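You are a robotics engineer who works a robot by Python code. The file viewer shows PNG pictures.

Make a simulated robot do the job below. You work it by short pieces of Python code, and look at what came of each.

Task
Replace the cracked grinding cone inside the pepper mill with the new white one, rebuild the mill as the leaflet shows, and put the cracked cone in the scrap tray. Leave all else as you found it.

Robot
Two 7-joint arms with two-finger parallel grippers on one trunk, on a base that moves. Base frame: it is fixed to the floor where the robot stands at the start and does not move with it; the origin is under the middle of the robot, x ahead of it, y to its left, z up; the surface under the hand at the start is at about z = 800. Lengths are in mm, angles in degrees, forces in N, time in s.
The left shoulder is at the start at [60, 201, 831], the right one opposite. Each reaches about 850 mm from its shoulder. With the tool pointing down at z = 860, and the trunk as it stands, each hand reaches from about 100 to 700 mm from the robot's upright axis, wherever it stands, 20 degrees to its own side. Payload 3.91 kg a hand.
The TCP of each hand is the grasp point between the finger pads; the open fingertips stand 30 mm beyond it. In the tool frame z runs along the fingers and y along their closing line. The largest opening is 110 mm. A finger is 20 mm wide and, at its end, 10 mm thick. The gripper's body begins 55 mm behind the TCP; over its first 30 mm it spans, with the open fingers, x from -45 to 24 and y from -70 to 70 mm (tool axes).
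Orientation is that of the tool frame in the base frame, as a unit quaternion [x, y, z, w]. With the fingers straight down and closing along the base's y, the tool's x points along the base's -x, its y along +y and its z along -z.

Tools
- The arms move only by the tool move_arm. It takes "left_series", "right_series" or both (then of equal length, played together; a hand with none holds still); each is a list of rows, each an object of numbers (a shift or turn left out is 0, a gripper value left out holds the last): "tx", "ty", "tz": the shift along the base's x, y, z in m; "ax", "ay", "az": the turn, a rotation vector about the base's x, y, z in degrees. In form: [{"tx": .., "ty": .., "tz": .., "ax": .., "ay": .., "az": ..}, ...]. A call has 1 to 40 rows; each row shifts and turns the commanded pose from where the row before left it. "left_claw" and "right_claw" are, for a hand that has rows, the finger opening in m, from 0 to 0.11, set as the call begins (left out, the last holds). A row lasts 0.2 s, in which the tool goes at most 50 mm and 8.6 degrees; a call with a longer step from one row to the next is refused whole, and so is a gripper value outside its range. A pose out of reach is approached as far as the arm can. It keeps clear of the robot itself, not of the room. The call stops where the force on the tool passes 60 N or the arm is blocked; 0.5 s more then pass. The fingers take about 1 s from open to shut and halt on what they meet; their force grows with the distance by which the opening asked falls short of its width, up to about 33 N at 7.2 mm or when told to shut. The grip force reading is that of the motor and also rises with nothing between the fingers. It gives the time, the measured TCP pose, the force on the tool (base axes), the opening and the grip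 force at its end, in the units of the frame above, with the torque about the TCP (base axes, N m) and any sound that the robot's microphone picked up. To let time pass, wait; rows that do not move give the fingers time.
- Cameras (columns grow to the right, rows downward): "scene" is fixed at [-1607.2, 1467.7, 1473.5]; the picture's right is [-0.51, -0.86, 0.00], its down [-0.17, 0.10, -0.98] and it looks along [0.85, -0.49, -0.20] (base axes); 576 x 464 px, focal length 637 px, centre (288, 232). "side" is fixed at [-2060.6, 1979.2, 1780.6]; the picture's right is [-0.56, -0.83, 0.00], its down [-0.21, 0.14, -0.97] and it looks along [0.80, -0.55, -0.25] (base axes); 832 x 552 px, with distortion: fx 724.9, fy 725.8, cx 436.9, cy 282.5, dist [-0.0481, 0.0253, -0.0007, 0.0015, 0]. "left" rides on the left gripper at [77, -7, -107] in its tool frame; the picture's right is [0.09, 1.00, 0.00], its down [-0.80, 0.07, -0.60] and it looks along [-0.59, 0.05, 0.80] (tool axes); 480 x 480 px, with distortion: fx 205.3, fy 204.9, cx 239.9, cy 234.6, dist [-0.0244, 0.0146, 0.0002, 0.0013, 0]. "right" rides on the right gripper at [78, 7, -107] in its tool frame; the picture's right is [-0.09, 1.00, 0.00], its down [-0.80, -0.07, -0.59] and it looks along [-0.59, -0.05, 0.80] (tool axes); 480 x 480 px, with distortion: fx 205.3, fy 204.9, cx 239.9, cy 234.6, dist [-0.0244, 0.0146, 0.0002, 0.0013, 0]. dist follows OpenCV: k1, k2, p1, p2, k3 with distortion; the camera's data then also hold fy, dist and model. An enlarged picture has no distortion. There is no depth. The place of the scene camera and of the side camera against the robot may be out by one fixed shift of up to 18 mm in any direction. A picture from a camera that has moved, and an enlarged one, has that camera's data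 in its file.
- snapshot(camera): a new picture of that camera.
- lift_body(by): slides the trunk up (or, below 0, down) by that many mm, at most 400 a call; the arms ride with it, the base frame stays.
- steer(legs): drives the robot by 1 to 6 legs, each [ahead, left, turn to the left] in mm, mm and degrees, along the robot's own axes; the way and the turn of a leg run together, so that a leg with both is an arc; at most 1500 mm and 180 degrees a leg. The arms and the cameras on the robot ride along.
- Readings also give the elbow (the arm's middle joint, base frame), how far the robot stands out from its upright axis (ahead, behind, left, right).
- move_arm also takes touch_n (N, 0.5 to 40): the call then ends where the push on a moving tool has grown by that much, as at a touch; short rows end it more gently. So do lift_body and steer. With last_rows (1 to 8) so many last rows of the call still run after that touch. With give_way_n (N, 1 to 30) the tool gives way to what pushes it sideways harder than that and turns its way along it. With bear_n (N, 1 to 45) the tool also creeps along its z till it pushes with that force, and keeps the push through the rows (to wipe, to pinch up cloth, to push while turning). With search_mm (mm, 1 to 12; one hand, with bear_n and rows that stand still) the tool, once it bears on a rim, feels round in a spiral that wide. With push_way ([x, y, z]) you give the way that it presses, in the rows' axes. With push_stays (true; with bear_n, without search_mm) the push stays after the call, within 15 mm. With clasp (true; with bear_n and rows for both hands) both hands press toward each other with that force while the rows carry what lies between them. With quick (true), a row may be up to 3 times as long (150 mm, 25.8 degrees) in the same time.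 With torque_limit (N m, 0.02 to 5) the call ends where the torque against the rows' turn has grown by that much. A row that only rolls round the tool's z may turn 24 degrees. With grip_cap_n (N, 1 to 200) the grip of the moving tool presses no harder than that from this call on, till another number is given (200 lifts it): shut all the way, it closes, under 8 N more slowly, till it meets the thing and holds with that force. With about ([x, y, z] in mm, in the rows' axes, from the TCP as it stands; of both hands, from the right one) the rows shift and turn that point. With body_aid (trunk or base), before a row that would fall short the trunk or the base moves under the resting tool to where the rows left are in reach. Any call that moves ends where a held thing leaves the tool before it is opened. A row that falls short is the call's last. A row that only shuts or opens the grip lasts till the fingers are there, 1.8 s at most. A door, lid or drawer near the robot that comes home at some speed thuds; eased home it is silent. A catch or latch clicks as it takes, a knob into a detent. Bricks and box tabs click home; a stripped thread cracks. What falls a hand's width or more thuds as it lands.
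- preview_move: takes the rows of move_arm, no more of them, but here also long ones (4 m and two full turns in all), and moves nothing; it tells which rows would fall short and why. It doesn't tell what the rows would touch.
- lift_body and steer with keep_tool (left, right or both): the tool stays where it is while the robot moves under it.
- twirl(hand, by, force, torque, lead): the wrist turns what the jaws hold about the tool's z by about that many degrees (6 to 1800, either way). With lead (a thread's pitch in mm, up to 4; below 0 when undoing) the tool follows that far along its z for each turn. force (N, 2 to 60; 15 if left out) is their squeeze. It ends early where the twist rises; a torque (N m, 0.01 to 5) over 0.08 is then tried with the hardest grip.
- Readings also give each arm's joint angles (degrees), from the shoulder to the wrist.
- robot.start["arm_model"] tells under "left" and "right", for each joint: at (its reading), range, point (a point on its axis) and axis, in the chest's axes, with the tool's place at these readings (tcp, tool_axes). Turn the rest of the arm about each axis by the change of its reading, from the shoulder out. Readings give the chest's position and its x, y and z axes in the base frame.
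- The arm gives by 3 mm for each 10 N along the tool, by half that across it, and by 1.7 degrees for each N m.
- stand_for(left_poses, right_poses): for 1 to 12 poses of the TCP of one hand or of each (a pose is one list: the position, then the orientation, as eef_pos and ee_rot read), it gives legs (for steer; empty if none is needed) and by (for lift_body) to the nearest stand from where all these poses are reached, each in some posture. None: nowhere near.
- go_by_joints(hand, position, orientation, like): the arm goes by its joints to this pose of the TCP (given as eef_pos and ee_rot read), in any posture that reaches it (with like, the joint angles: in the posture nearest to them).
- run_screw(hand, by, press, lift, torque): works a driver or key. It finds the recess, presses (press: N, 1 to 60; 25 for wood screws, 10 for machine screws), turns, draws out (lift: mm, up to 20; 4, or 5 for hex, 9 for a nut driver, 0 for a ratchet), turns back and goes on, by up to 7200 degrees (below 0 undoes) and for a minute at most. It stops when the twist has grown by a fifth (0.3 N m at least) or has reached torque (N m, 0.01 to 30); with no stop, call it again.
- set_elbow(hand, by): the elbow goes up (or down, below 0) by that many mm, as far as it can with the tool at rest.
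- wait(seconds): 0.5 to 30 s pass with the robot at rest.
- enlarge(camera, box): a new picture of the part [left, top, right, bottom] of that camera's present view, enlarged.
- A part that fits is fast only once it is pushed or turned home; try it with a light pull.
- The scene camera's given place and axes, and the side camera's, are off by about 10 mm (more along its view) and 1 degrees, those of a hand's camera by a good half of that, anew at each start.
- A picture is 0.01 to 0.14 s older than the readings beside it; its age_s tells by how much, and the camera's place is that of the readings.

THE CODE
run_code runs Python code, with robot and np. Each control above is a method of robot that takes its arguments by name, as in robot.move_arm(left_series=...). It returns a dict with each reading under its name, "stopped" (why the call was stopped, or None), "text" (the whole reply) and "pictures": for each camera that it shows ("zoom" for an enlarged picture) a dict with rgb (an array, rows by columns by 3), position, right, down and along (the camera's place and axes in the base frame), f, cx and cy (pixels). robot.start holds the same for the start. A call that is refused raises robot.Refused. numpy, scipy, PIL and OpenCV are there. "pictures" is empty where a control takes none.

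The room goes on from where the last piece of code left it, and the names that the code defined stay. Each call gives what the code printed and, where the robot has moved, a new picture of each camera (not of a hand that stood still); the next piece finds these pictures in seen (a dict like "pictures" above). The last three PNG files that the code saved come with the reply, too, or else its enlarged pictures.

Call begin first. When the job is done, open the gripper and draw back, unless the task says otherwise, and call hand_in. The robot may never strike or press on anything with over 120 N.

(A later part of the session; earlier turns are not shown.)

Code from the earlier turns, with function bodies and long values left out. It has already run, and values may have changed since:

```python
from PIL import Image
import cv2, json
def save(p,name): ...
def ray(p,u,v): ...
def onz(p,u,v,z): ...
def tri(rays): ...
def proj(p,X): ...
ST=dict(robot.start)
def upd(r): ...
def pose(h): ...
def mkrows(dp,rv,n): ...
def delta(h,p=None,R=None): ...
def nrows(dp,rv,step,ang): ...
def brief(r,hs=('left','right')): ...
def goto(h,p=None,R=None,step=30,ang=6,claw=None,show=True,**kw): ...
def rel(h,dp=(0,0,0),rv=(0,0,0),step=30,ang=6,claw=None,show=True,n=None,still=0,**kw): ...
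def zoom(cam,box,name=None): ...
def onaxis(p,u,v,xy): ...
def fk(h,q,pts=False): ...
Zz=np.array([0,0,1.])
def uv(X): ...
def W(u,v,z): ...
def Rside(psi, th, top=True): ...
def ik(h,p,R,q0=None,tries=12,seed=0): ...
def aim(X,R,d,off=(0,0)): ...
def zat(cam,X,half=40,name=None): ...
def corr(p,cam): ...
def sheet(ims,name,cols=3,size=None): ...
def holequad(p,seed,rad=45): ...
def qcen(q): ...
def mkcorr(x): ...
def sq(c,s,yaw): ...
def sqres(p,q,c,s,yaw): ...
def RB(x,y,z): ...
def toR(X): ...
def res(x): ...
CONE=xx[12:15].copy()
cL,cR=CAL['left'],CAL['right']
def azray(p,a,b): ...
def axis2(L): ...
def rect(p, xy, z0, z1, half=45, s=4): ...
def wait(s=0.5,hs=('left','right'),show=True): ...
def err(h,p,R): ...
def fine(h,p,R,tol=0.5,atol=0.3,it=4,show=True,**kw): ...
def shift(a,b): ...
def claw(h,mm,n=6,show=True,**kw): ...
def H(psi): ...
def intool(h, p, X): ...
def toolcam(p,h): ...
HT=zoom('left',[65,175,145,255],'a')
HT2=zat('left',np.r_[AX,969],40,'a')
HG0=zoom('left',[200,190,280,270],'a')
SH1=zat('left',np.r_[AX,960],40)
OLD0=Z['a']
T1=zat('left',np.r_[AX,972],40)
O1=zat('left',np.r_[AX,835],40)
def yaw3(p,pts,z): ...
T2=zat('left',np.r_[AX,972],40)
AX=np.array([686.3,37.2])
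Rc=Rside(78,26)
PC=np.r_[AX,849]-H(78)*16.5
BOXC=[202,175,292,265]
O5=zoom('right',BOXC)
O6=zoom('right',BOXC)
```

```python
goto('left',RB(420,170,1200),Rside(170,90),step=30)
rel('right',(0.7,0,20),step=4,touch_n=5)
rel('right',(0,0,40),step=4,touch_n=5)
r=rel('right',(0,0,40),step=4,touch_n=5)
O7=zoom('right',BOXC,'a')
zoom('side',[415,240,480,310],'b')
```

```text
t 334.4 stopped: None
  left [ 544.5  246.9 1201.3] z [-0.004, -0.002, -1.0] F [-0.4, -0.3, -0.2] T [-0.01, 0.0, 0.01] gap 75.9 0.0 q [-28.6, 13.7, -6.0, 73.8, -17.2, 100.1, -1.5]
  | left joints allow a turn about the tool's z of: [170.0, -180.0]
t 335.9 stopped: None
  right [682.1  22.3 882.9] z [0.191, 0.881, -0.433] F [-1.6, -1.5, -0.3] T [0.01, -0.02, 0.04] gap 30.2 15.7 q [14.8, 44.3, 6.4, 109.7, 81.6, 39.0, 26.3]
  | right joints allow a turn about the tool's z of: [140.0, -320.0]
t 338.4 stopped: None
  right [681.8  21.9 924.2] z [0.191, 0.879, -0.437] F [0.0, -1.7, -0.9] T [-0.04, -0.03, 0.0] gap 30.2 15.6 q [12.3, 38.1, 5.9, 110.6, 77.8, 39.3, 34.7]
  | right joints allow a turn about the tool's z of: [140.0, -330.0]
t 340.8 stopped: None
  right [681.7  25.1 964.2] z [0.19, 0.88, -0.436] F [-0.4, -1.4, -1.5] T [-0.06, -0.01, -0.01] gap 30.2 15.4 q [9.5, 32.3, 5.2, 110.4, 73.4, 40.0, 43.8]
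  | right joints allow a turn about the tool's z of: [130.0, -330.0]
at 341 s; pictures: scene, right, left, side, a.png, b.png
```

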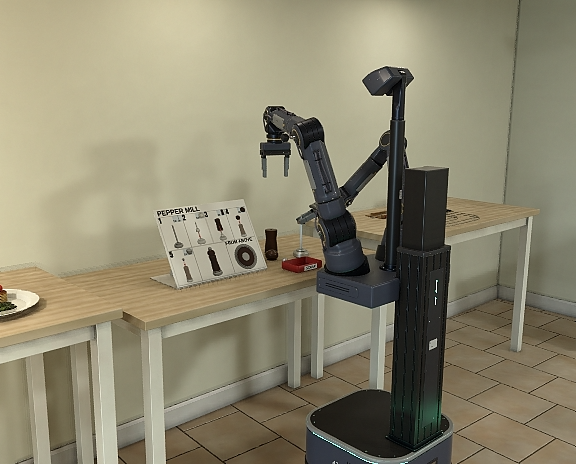

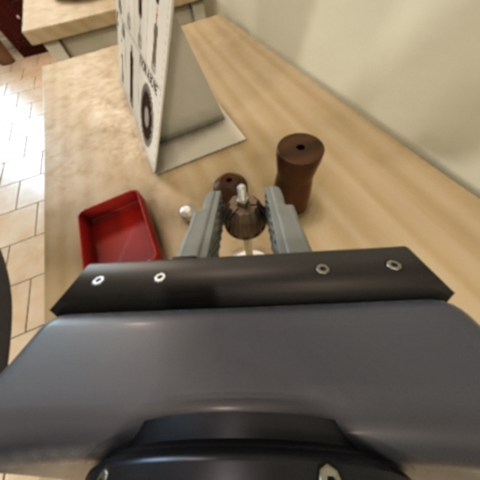

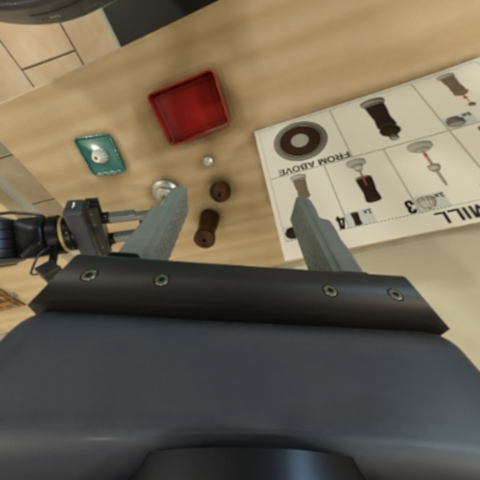

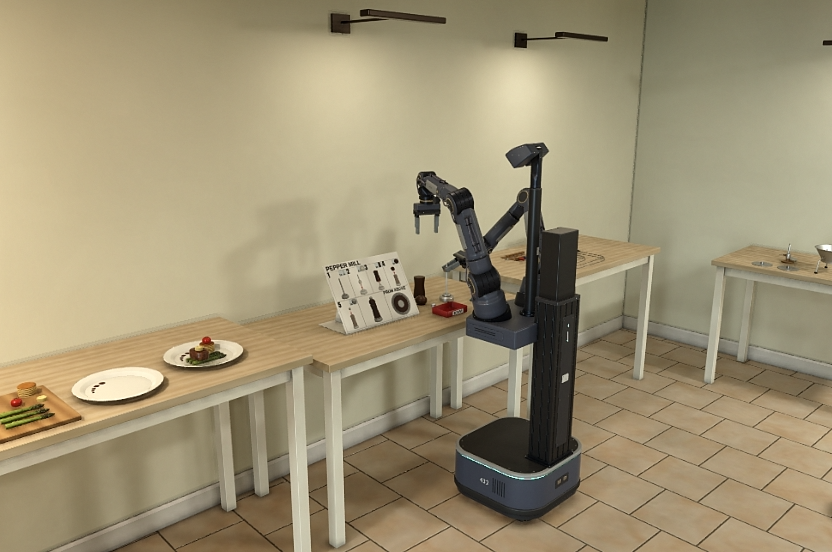

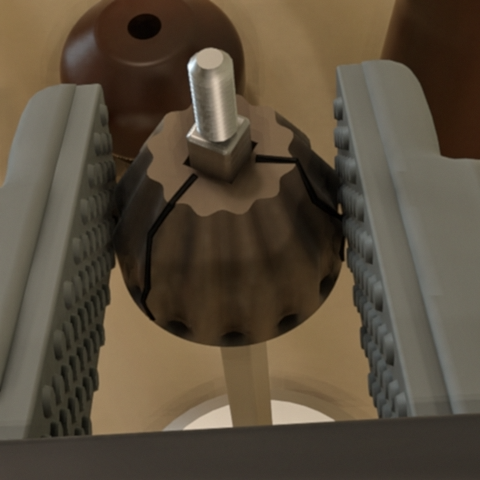

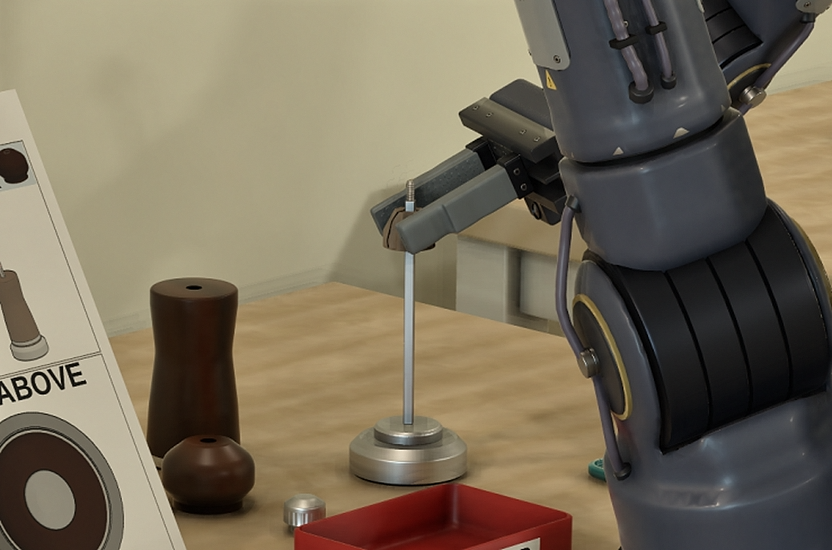

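```python
r=rel('right',(0,0,25),step=3,touch_n=5); O8=zoom('right',BOXC); P8=pose('right')
r=rel('right',(0,0,19),step=3,touch_n=5); O9=zoom('right',BOXC); P9=pose('right')
SBOX=[432,245,466,275]
SD9=zoom('side',SBOX,'b')
sheet([O8,O9],'a',2)
r=rel('right',(0,0,12),step=4)
print([toR(onz(cL(seen['left']),*p,825)).round() for p in [(148,97),(214,69),(229,121),(169,145)]])
```

```text
t 342.9 stopped: None
  right [683.   21.1 988.2] z [0.191, 0.879, -0.437] F [-0.4, -0.8, -1.7] T [-0.03, 0.01, 0.03] gap 30.2 15.9 q [7.8, 29.0, 4.6, 109.9, 70.4, 40.8, 49.5]
  | right joints allow a turn about the tool's z of: [120.0, -330.0]
t 345.5 stopped: None
  right [ 684.    22.  1006.9] z [0.191, 0.881, -0.434] F [-0.1, 0.1, -0.7] T [-0.03, 0.02, 0.03] gap 30.2 15.6 q [6.6, 26.7, 4.1, 109.1, 67.9, 41.8, 54.0]
  | right joints allow a turn about the tool's z of: [120.0, -330.0]
t 346.4 stopped: None
  right [ 683.3   21.8 1019.2] z [0.189, 0.88, -0.435] F [-0.4, -0.5, -1.2] T [-0.02, 0.04, 0.0] gap 30.2 15.7 q [5.7, 25.0, 3.8, 108.8, 66.4, 42.2, 56.8]
  | right joints allow a turn about the tool's z of: [120.0, -330.0]
[array([314.,   8., 825.]), array([311., 148., 825.]), array([399., 147., 825.]), array([406.,   5., 825.])]
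at 346 s; pictures: scene, right, side, b.png, a.png
```

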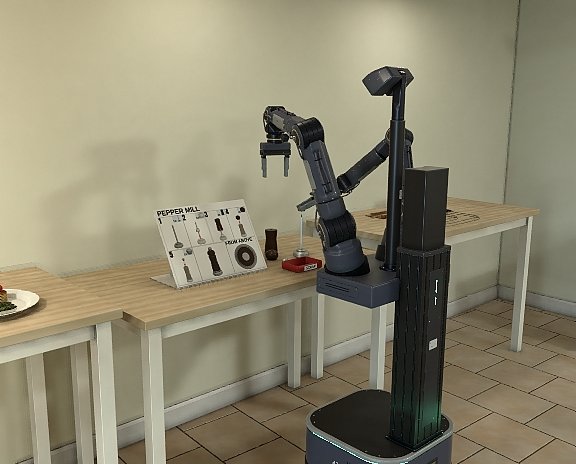

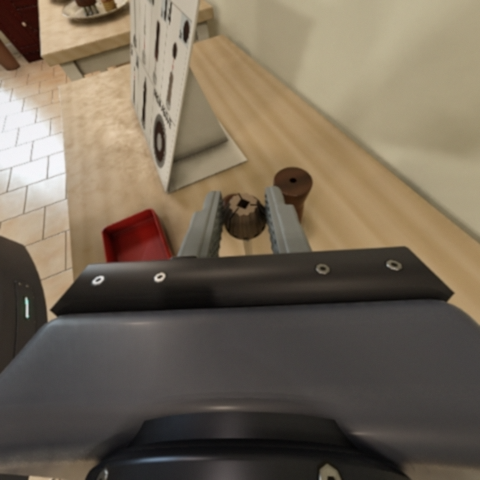

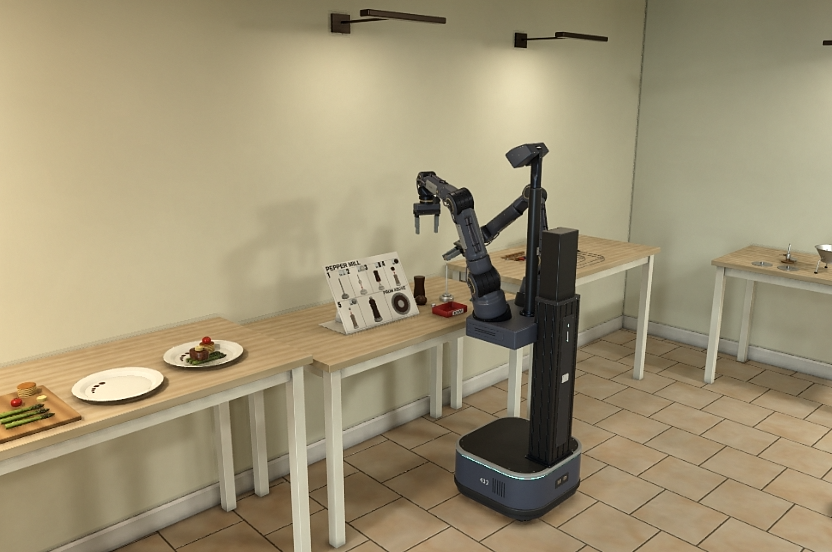

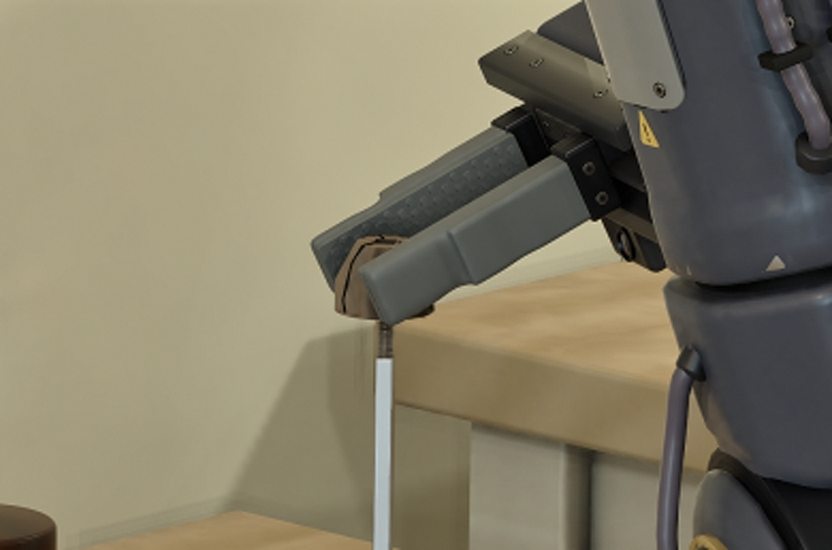

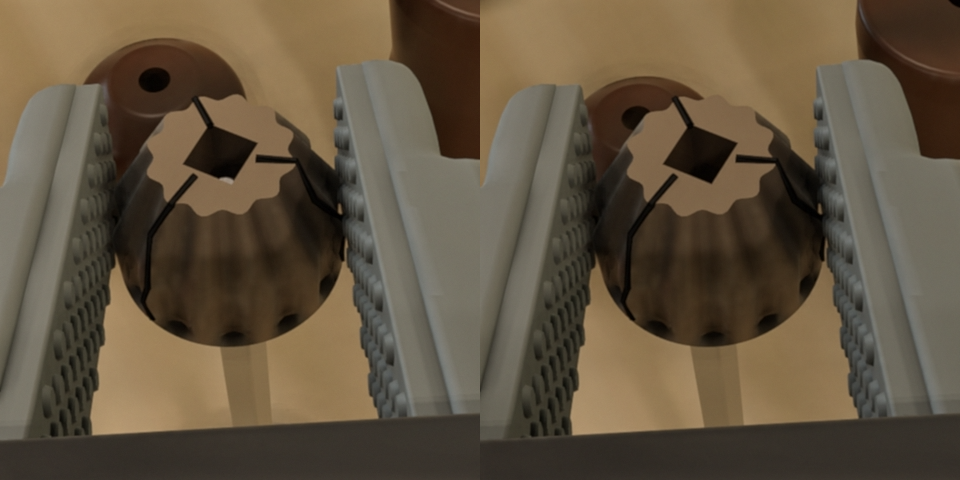

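```python
Rt=Rside(98,48)
goto('right',RB(430,-50,1020),Rside(88,35),step=20)
goto('right',RB(358,68,960),Rt,step=20)
goto('right',RB(358,68,850),Rt,step=18)
r=rel('right',(0,0,-30),step=1.5,touch_n=3)
zoom('side',[420,275,480,325],'b')
```

```text
t 347.9 stopped: None
  right [ 603.5   31.1 1021. ] z [0.027, 0.818, -0.575] F [-0.2, -0.1, -0.1] T [-0.01, -0.01, 0.03] gap 30.2 15.5 q [-2.5, 17.6, 2.0, 115.9, 51.0, 42.3, 68.3]
  | right joints allow a turn about the tool's z of: [110.0, -340.0]
t 349.9 stopped: None
  right [505.7 134.2 957.8] z [-0.091, 0.666, -0.741] F [-0.8, -0.2, -0.5] T [-0.02, 0.02, -0.02] gap 30.2 15.3 q [-24.7, 28.4, 4.0, 120.3, 42.9, 23.6, 83.3]
  | right joints allow a turn about the tool's z of: [110.0, -350.0]
t 352.0 stopped: None
  right [508.2 134.4 850.8] z [-0.094, 0.662, -0.744] F [-0.2, 0.5, 0.6] T [0.0, 0.03, 0.0] gap 30.2 15.8 q [-2.4, 48.8, 22.7, 121.6, 51.7, 3.9, 59.0]
  | right joints allow a turn about the tool's z of: [140.0, -360.0]
t 355.2 stopped: stopped in row 14 (right hand): the force on the tool changed by as much as was asked; the commanded pose now lies on the row's line, as far along as the tool got
  right [508.6 135.4 836. ] z [-0.096, 0.661, -0.744] F [0.0, 0.0, -0.7] T [0.01, 0.01, -0.01] gap 30.2 15.7 q [0.8, 52.3, 25.0, 121.3, 50.7, 1.0, 57.1]
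  | right joints allow a turn about the tool's z of: [230.0, -360.0]
  | stopped in row 14 (right hand): the force on the tool changed by as much as was asked; the commanded pose now lies on the row's line, as far along as the tool got
at 355 s; pictures: scene, right, side, b.png
```

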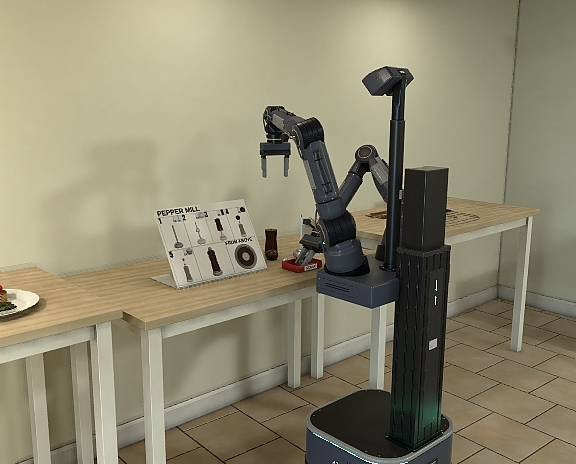

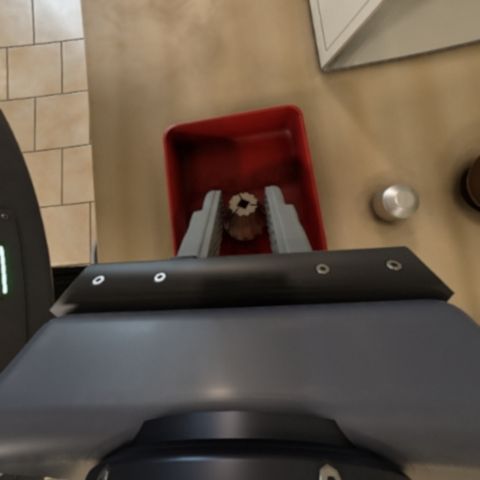

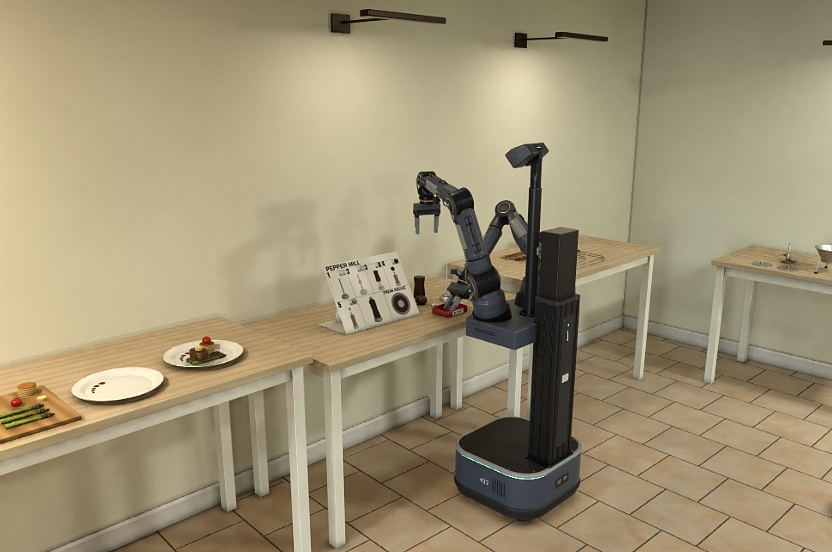

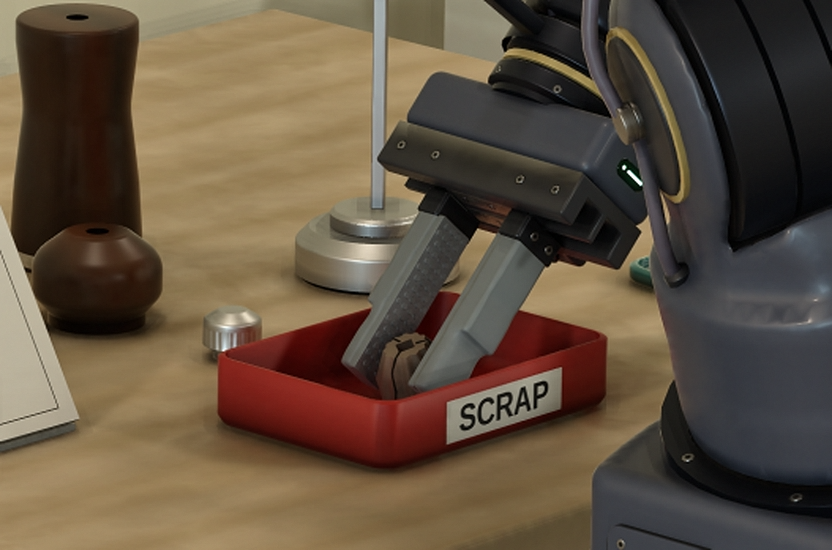

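```python
claw('right',44,6)
rel('right',(0,0,60),step=10)
zoom('right',[150,100,350,260],'c')
goto('right',RB(358,30,950),Rt,step=20)
Rn=Rside(122,26)
PNC=np.r_[CONE[:2],824]-H(122)*16.5
goto('right',PNC+Zz*110,Rn,step=20,claw=50)
print(toR(ST['right_elbow']))
goto('right',PNC+Zz*30,Rn,step=15)
N1=zat('right',CONE-Zz*8,45,'a')
```

```text
t 356.8 stopped: None
  right [508.5 134.9 836. ] z [-0.092, 0.661, -0.745] F [0.2, 0.3, 0.5] T [0.02, 0.02, 0.02] gap 44.2 0.1 q [0.8, 52.2, 25.0, 121.4, 50.7, 1.1, 57.1]
  | right joints allow a turn about the tool's z of: [230.0, -360.0]
t 358.5 stopped: None
  right [509.8 134.9 897.2] z [-0.092, 0.661, -0.745] F [1.0, 0.4, 0.7] T [-0.01, 0.02, 0.0] gap 44.2 0.1 q [-13.3, 38.9, 12.9, 121.6, 51.2, 13.8, 67.4]
  | right joints allow a turn about the tool's z of: [120.0, -350.0]
t 359.7 stopped: None
  right [514.7  94.8 947.4] z [-0.096, 0.664, -0.741] F [-0.4, 0.5, 0.0] T [0.04, 0.02, 0.01] gap 44.2 0.0 q [-17.4, 26.2, 4.0, 123.5, 43.9, 26.0, 75.4]
  | right joints allow a turn about the tool's z of: [110.0, -350.0]
t 362.6 stopped: None
  right [ 587.9 -107.3  935.3] z [-0.476, 0.761, -0.44] F [-0.3, -0.2, 0.4] T [0.02, 0.02, 0.02] gap 50.3 0.1 q [20.3, 35.7, -1.2, 100.2, 30.2, 81.7, 37.9]
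  | right joints allow a turn about the tool's z of: [160.0, -300.0]
[ 244.12 -357.82 1264.2 ]
t 364.3 stopped: None
  right [ 591.  -108.4  853.3] z [-0.476, 0.765, -0.435] F [-0.4, 0.5, 1.3] T [0.02, -0.02, -0.01] gap 50.3 0.1 q [23.6, 47.5, -1.9, 97.3, 29.7, 75.6, 30.4]
  | right joints allow a turn about the tool's z of: [170.0, -280.0]
at 364 s; pictures: scene, right, side, c.png, a.png
```

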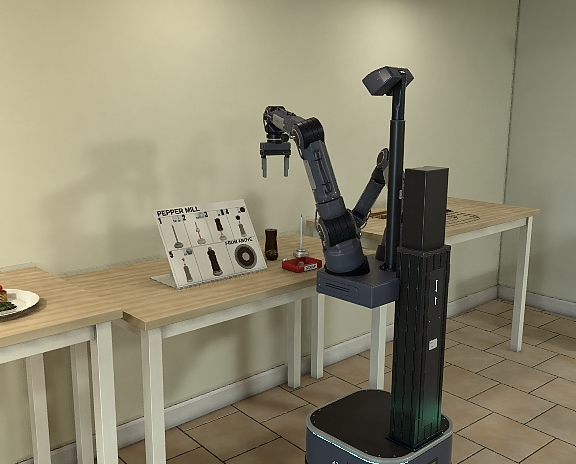

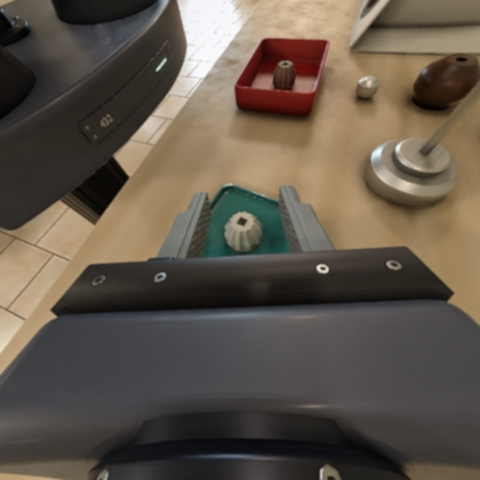

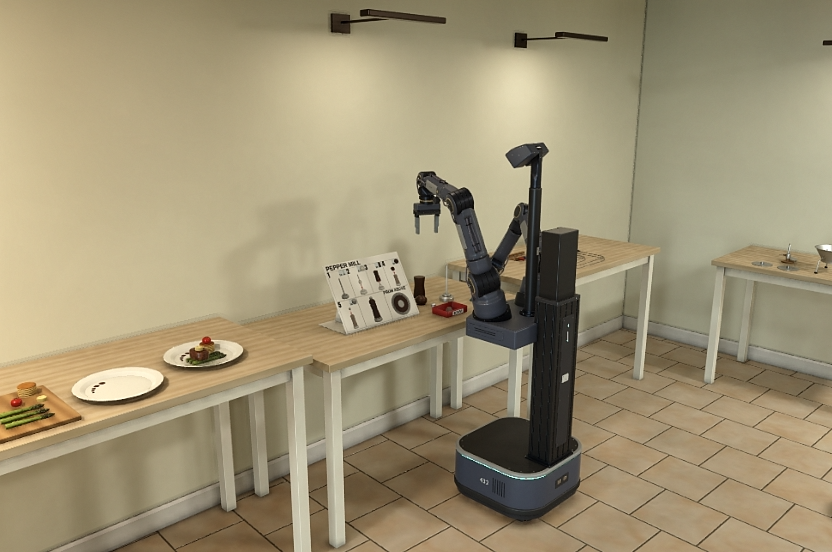

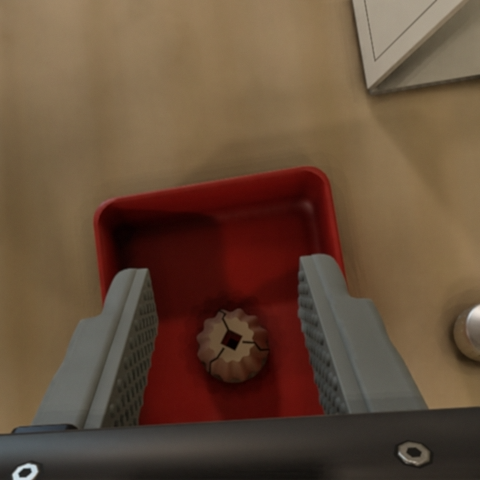

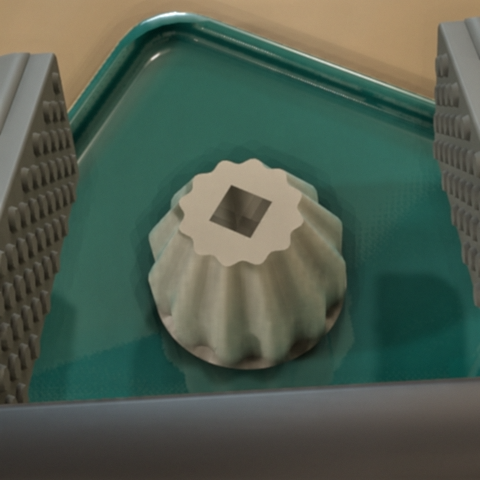

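```python
q=holequad(N1,(241,212),42); print(q, onz(cR(N1),*qcen(q),825))
goto('right',PNC+Zz*12,Rn,step=6,claw=38)
N2=zoom('right',BOXC)
r=rel('right',(0,0,-16),step=1,touch_n=2.5)
N3=zoom('right',BOXC)
sheet([N2,N3,O9],'a')
```

```text
[[230.63 184.08]
 [208.1  220.21]
 [250.13 238.3 ]
 [272.13 201.36]] [580.25 -93.87 825.  ]
t 365.2 stopped: None
  right [ 590.1 -110.7  837. ] z [-0.478, 0.76, -0.44] F [0.0, -0.6, -0.1] T [0.0, -0.03, 0.02] gap 40.4 0.1 q [24.0, 49.6, -2.2, 96.8, 29.4, 74.3, 29.4]
  | right joints allow a turn about the tool's z of: [170.0, -280.0]
t 368.5 stopped: stopped in row 14 (right hand): the force on the tool changed by as much as was asked; the commanded pose now lies on the row's line, as far along as the tool got
  right [ 589.1 -110.4  826.2] z [-0.477, 0.762, -0.438] F [0.4, -0.2, -0.9] T [-0.01, 0.02, 0.0] gap 38.2 0.0 q [24.7, 51.2, -2.4, 96.3, 29.2, 73.8, 28.5]
  | right joints allow a turn about the tool's z of: [170.0, -280.0]
  | stopped in row 14 (right hand): the force on the tool changed by as much as was asked; the commanded pose now lies on the row's line, as far along as the tool got
at 369 s; pictures: scene, right, side, a.png
```

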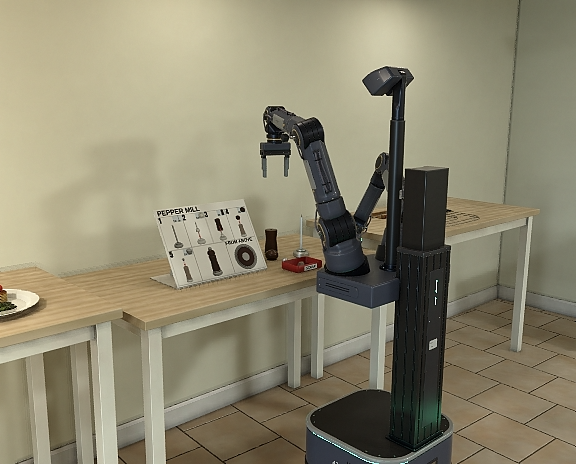

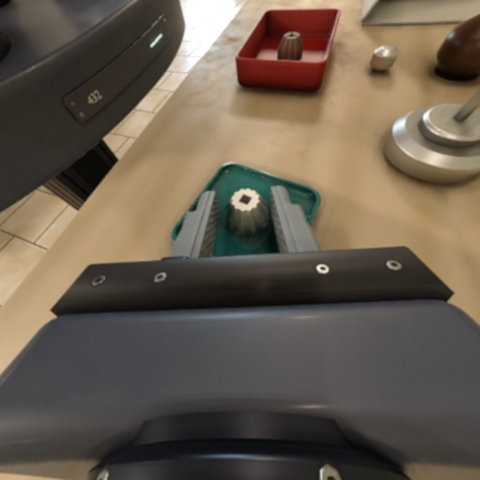

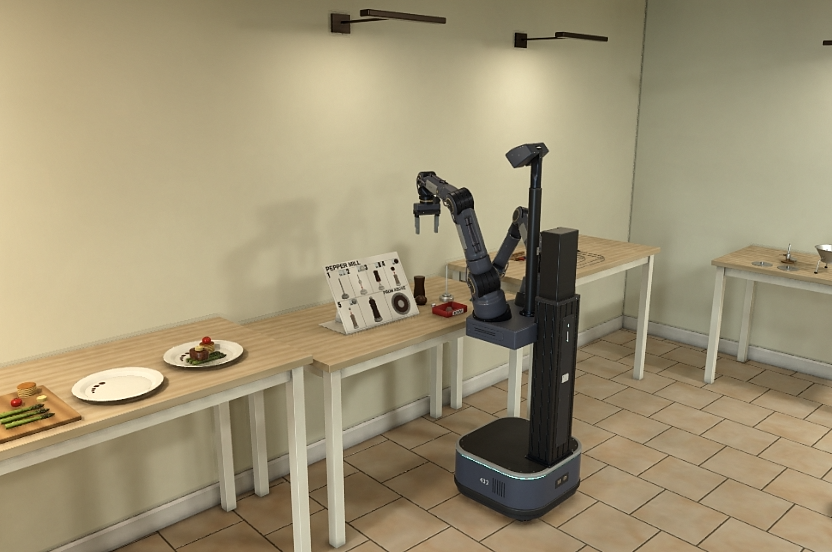

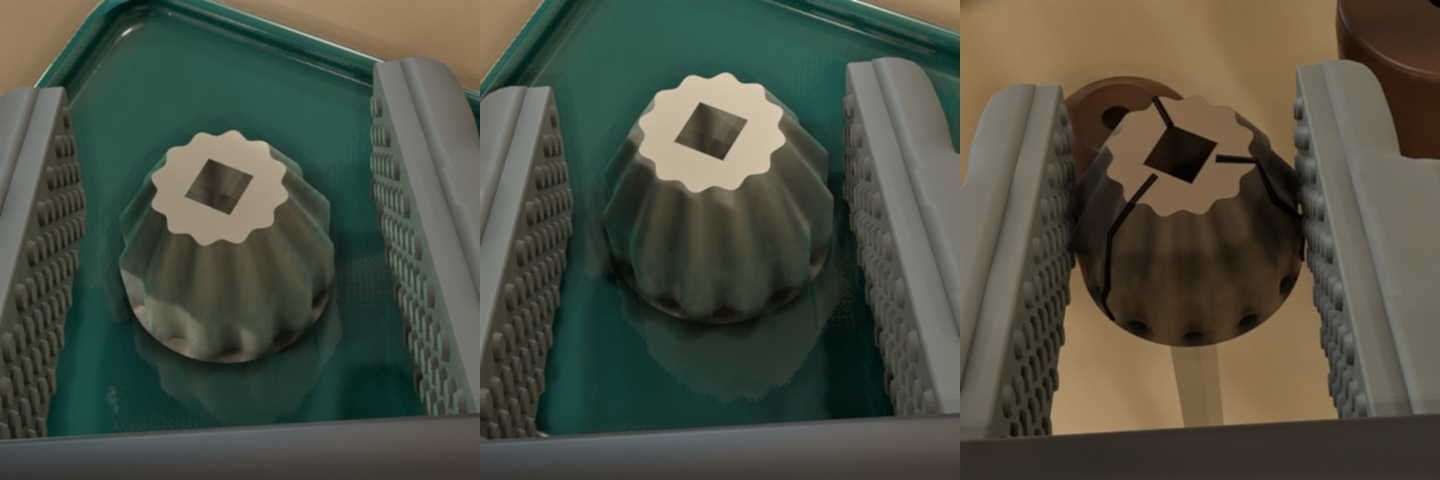

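```python
yv=Rn.as_matrix()[:,1]
rel('right',H(122)*2.7+yv*1.3,n=2,still=2)
N4=zoom('right',BOXC)
claw('right',0,7,grip_cap_n=18)
N5=zoom('right',BOXC)
NEWG=pose('right')
rel('right',(0,0,15),step=3)
N6=zoom('right',BOXC)
sheet([N4,N5,N6],'a')
```

```text
t 369.4 stopped: None
  right [ 588.8 -107.5  826.7] z [-0.478, 0.763, -0.436] F [0.5, -0.9, 2.7] T [0.04, 0.01, 0.0] gap 38.2 0.1 q [24.3, 51.4, -2.1, 96.4, 29.5, 73.3, 28.6]
  | right joints allow a turn about the tool's z of: [170.0, -280.0]
t 371.8 stopped: None
  right [ 588.3 -107.8  826.8] z [-0.476, 0.764, -0.436] F [0.4, -1.2, 2.9] T [-0.02, 0.0, 0.02] gap 30.4 15.9 q [24.3, 51.3, -2.2, 96.5, 29.5, 73.3, 28.6]
  | right joints allow a turn about the tool's z of: [170.0, -280.0]
t 373.4 stopped: None
  right [ 589.2 -107.3  841.1] z [-0.477, 0.763, -0.437] F [-0.4, 0.2, 0.2] T [0.0, 0.02, 0.0] gap 30.4 16.2 q [23.8, 49.2, -2.1, 97.4, 29.6, 74.2, 29.6]
  | right joints allow a turn about the tool's z of: [170.0, -280.0]
at 373 s; pictures: scene, right, side, a.png
```

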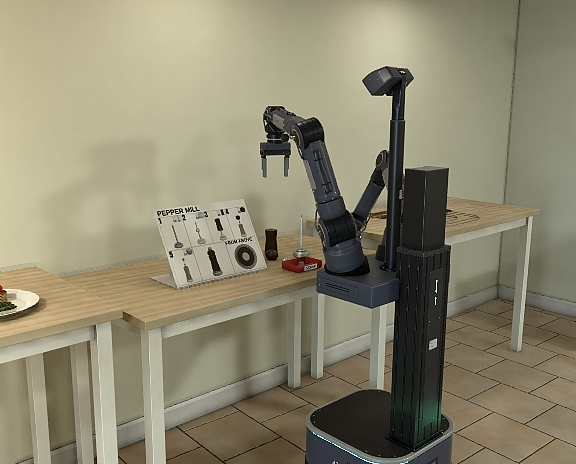

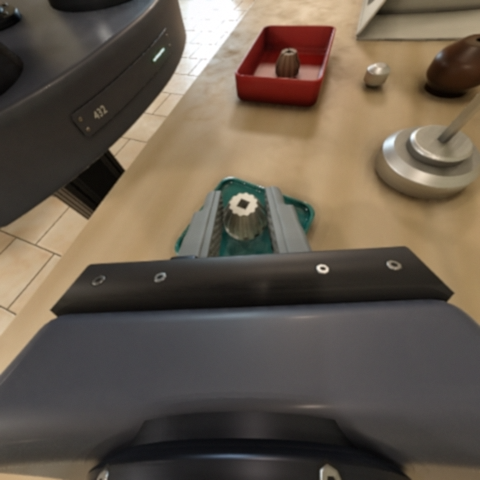

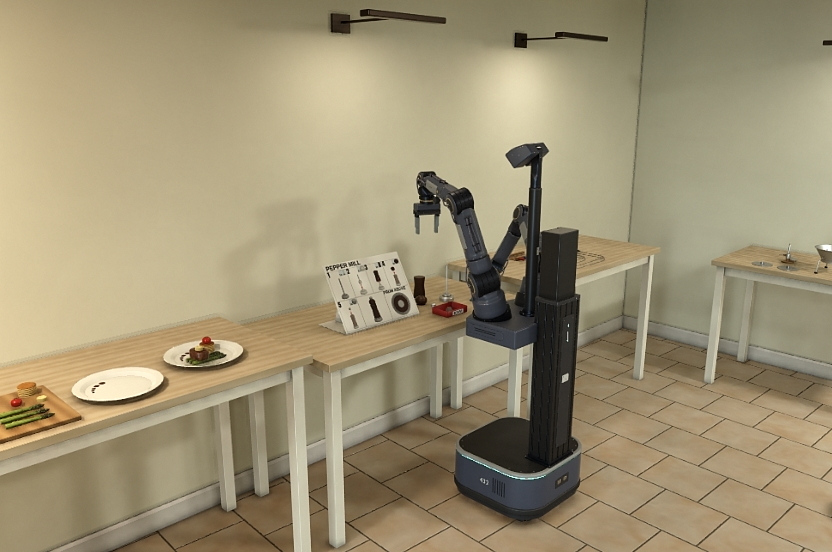

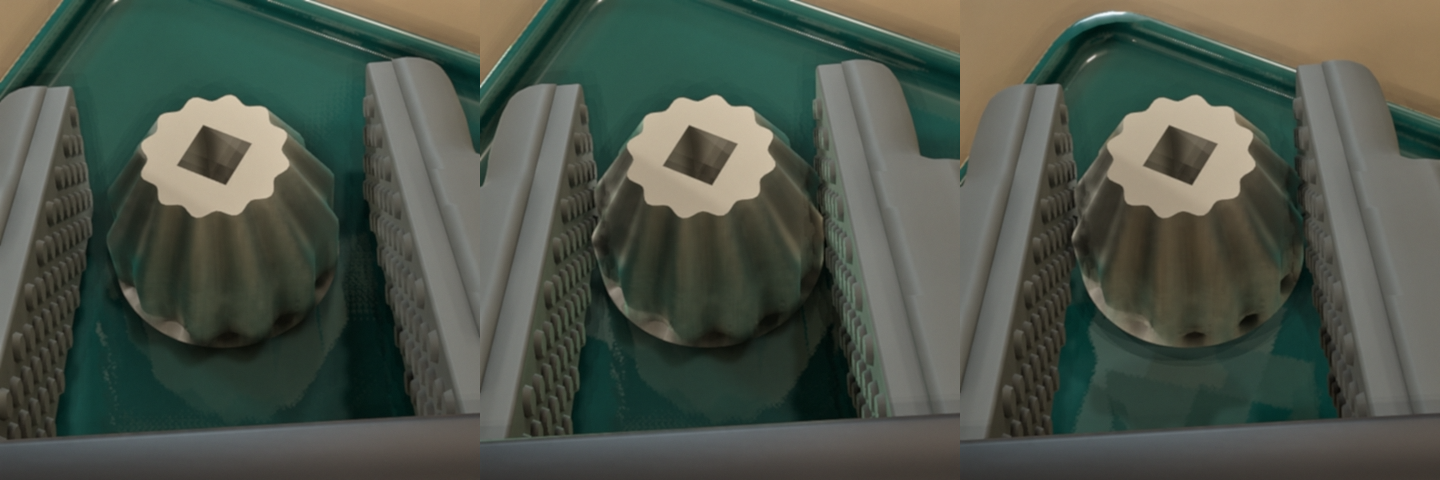

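```python
goto('right',PNC+Zz*190,Rn,step=25)
Ri=Rside(78,25.8)
goto('right',[683.2,21.8,1025],Ri,step=15,ang=5)
goto('right',[683.2,21.8,1011],Ri,step=5)
N7=zoom('right',BOXC); SD10=zoom('side',SBOX)
sheet([O9,N7],'a',2); sheet([SD9['rgb'][150:450,250:550],SD10['rgb'][150:450,250:550]],'b',2,size=600)
```

```text
t 375.3 stopped: None
  right [ 589.7 -107.4 1012.8] z [-0.476, 0.759, -0.443] F [-0.1, 1.0, -0.5] T [0.03, -0.01, 0.0] gap 30.4 16.4 q [17.4, 26.4, -0.4, 98.5, 31.5, 89.6, 46.2]
  | right joints allow a turn about the tool's z of: [140.0, -310.0]
t 378.1 stopped: None
  right [ 683.9   21.7 1026.2] z [0.188, 0.882, -0.433] F [0.4, 0.4, -1.0] T [0.0, -0.02, 0.0] gap 30.4 16.0 q [6.1, 24.5, 4.5, 108.1, 65.2, 42.6, 58.4]
  | right joints allow a turn about the tool's z of: [110.0, -330.0]
t 379.1 stopped: None
  right [ 680.4   21.8 1010.7] z [0.187, 0.882, -0.432] F [0.0, 0.6, -0.1] T [0.01, 0.04, -0.02] gap 30.4 16.3 q [7.3, 26.1, 5.0, 109.3, 67.2, 41.9, 54.6]
  | right joints allow a turn about the tool's z of: [120.0, -330.0]
at 379 s; pictures: scene, right, side, a.png, b.png
```

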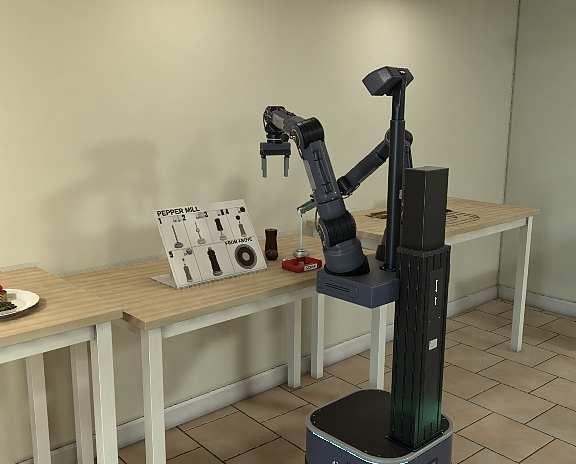

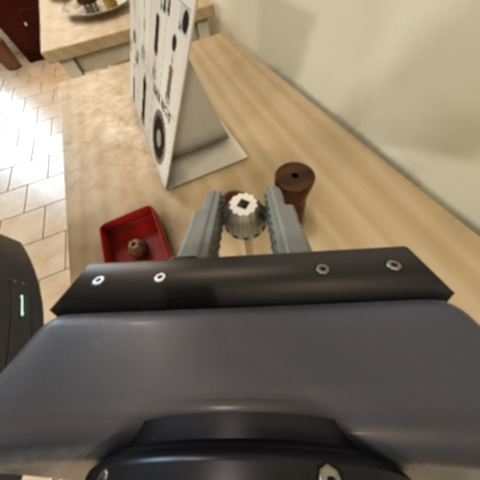

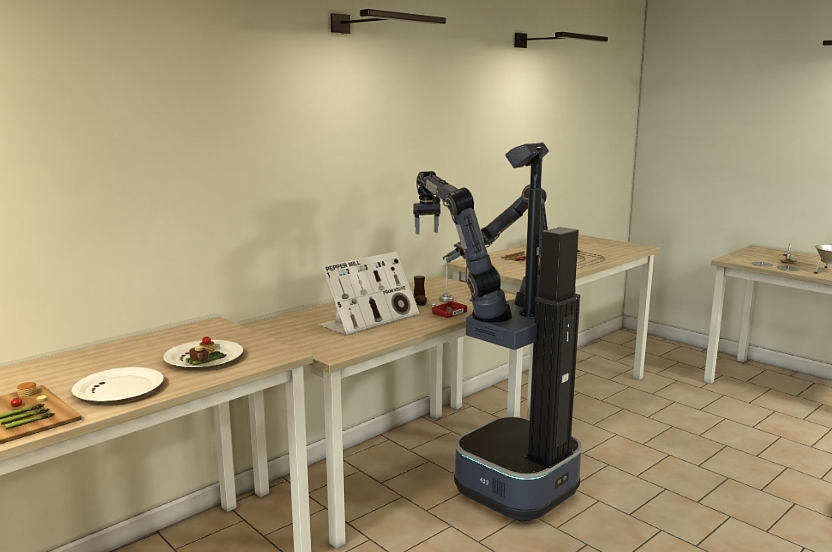

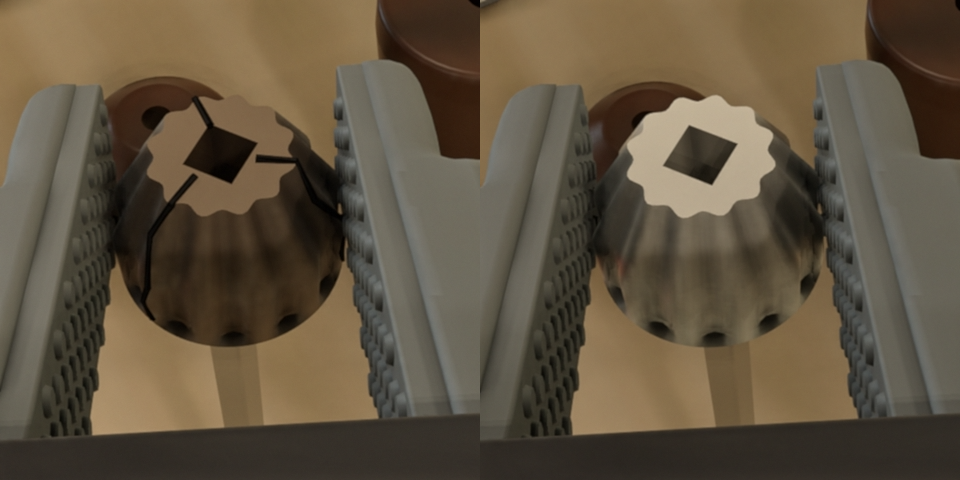

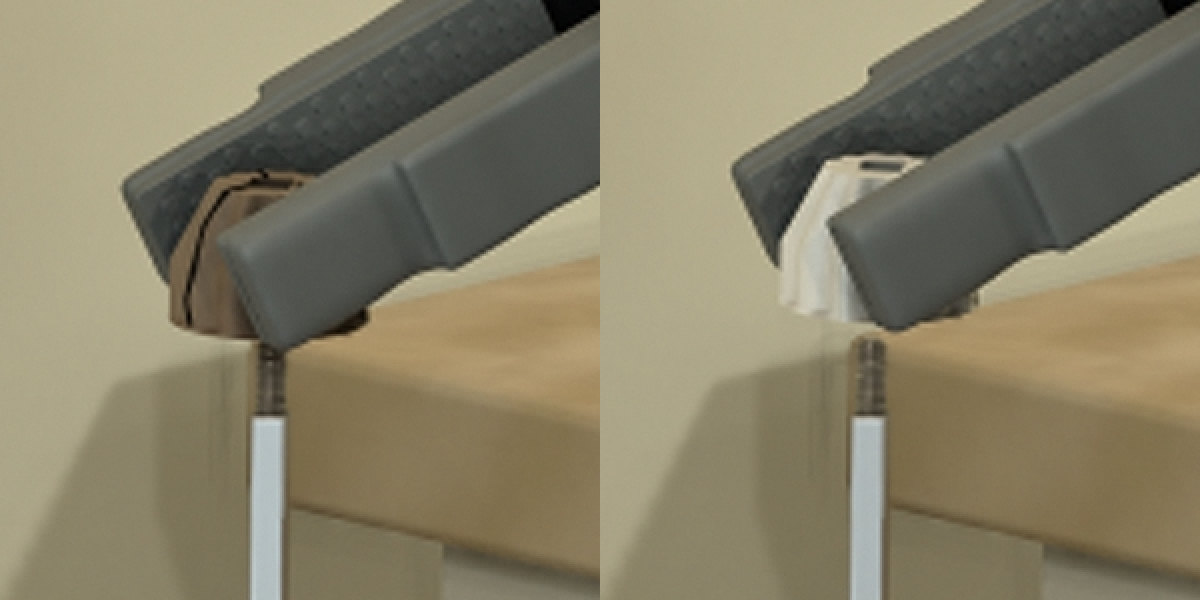

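```python
def look2(tag=''):
    a=zoom('right',BOXC); b=zoom('side',SBOX)
    sheet([a['rgb'],cv2.resize(b['rgb'][150:450,250:550],(480,480),interpolation=cv2.INTER_CUBIC)],'a'+tag,2)
    return a,b
rel('right',(0.8,0.9,-2),n=2,still=1)
look2('1')
r=rel('right',(0,0,-11),step=0.8,touch_n=2.5)
look2('2');
```

```text
t 379.8 stopped: None
  right [ 682.9   22.6 1008.1] z [0.187, 0.882, -0.432] F [0.3, -0.6, 0.5] T [0.0, -0.02, 0.0] gap 30.4 16.0 q [7.3, 26.5, 5.0, 109.1, 67.4, 41.7, 54.3]
  | right joints allow a turn about the tool's z of: [120.0, -330.0]
t 382.9 stopped: None
  right [681.1  21.4 995.6] z [0.188, 0.882, -0.433] F [-0.3, -0.1, 0.2] T [-0.04, 0.01, -0.02] gap 30.4 16.6 q [8.3, 27.9, 5.4, 109.8, 69.0, 41.2, 51.2]
  | right joints allow a turn about the tool's z of: [120.0, -330.0]
at 383 s; pictures: scene, right, side, a1.png, a2.png
```

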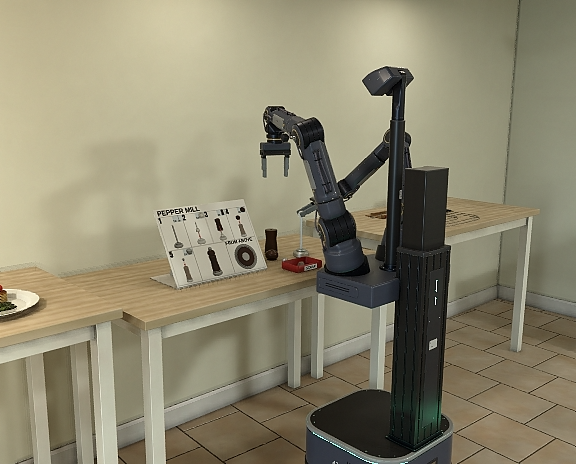

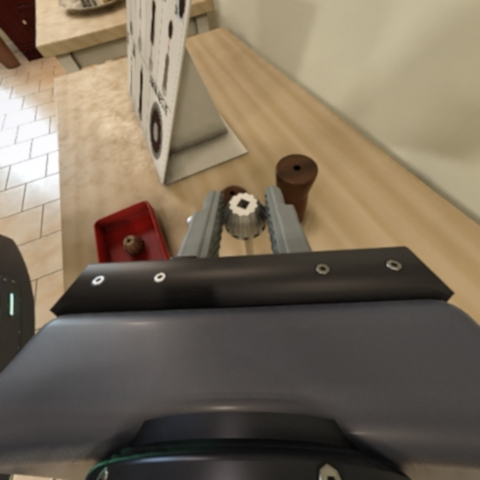

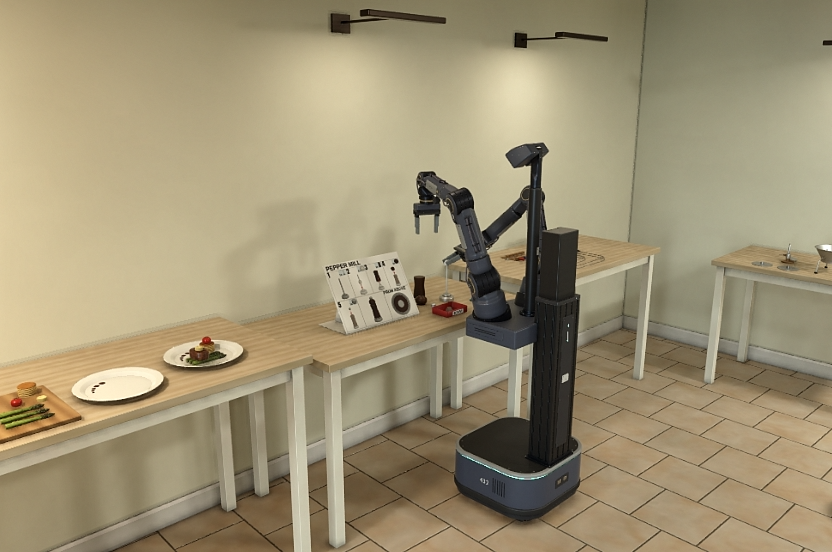

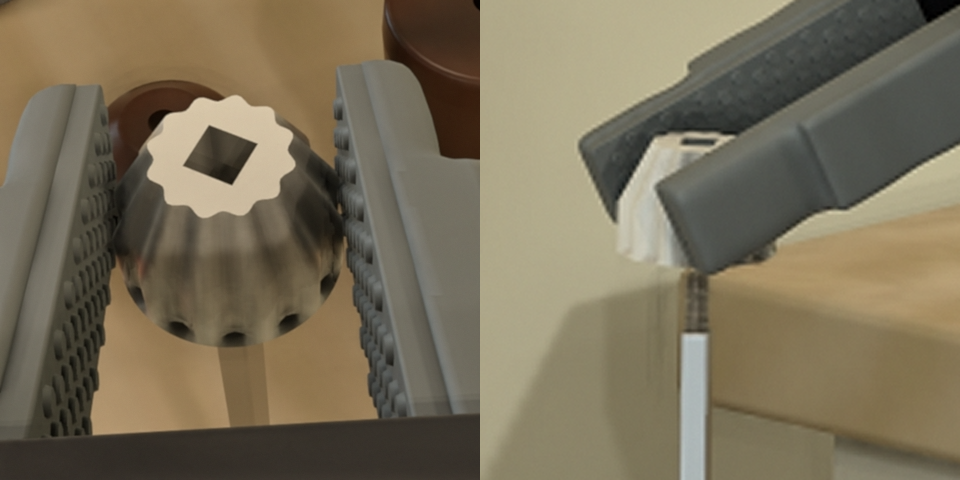

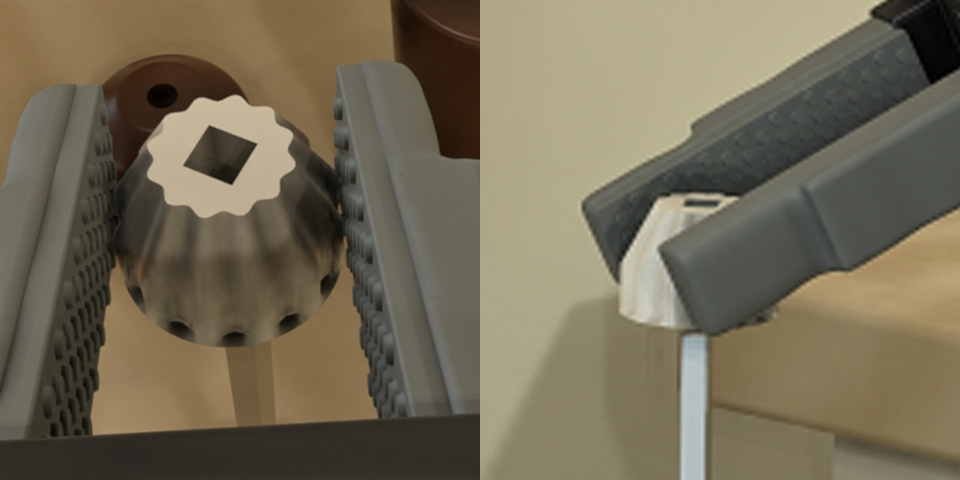

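```python
r=rel('right',(0.5,0.2,-12),step=0.8,touch_n=3)
look2('1')
if not r['stopped']:
    r=rel('right',(0,0,-18),step=1.5,touch_n=4); look2('2')
```

```text
t 386.4 stopped: None
  right [681.8  21.5 983.7] z [0.187, 0.882, -0.432] F [-0.2, -0.3, -0.3] T [-0.01, -0.02, -0.06] gap 30.4 16.7 q [9.2, 29.6, 5.6, 109.9, 70.2, 40.9, 48.6]
  | right joints allow a turn about the tool's z of: [120.0, -330.0]
t 389.1 stopped: None
  right [681.3  21.4 966.7] z [0.187, 0.882, -0.432] F [0.6, -0.4, -0.9] T [-0.01, 0.01, 0.01] gap 30.4 16.8 q [10.5, 32.1, 6.2, 110.4, 72.4, 40.2, 44.3]
  | right joints allow a turn about the tool's z of: [130.0, -330.0]
at 389 s; pictures: scene, right, side, a1.png, a2.png
```

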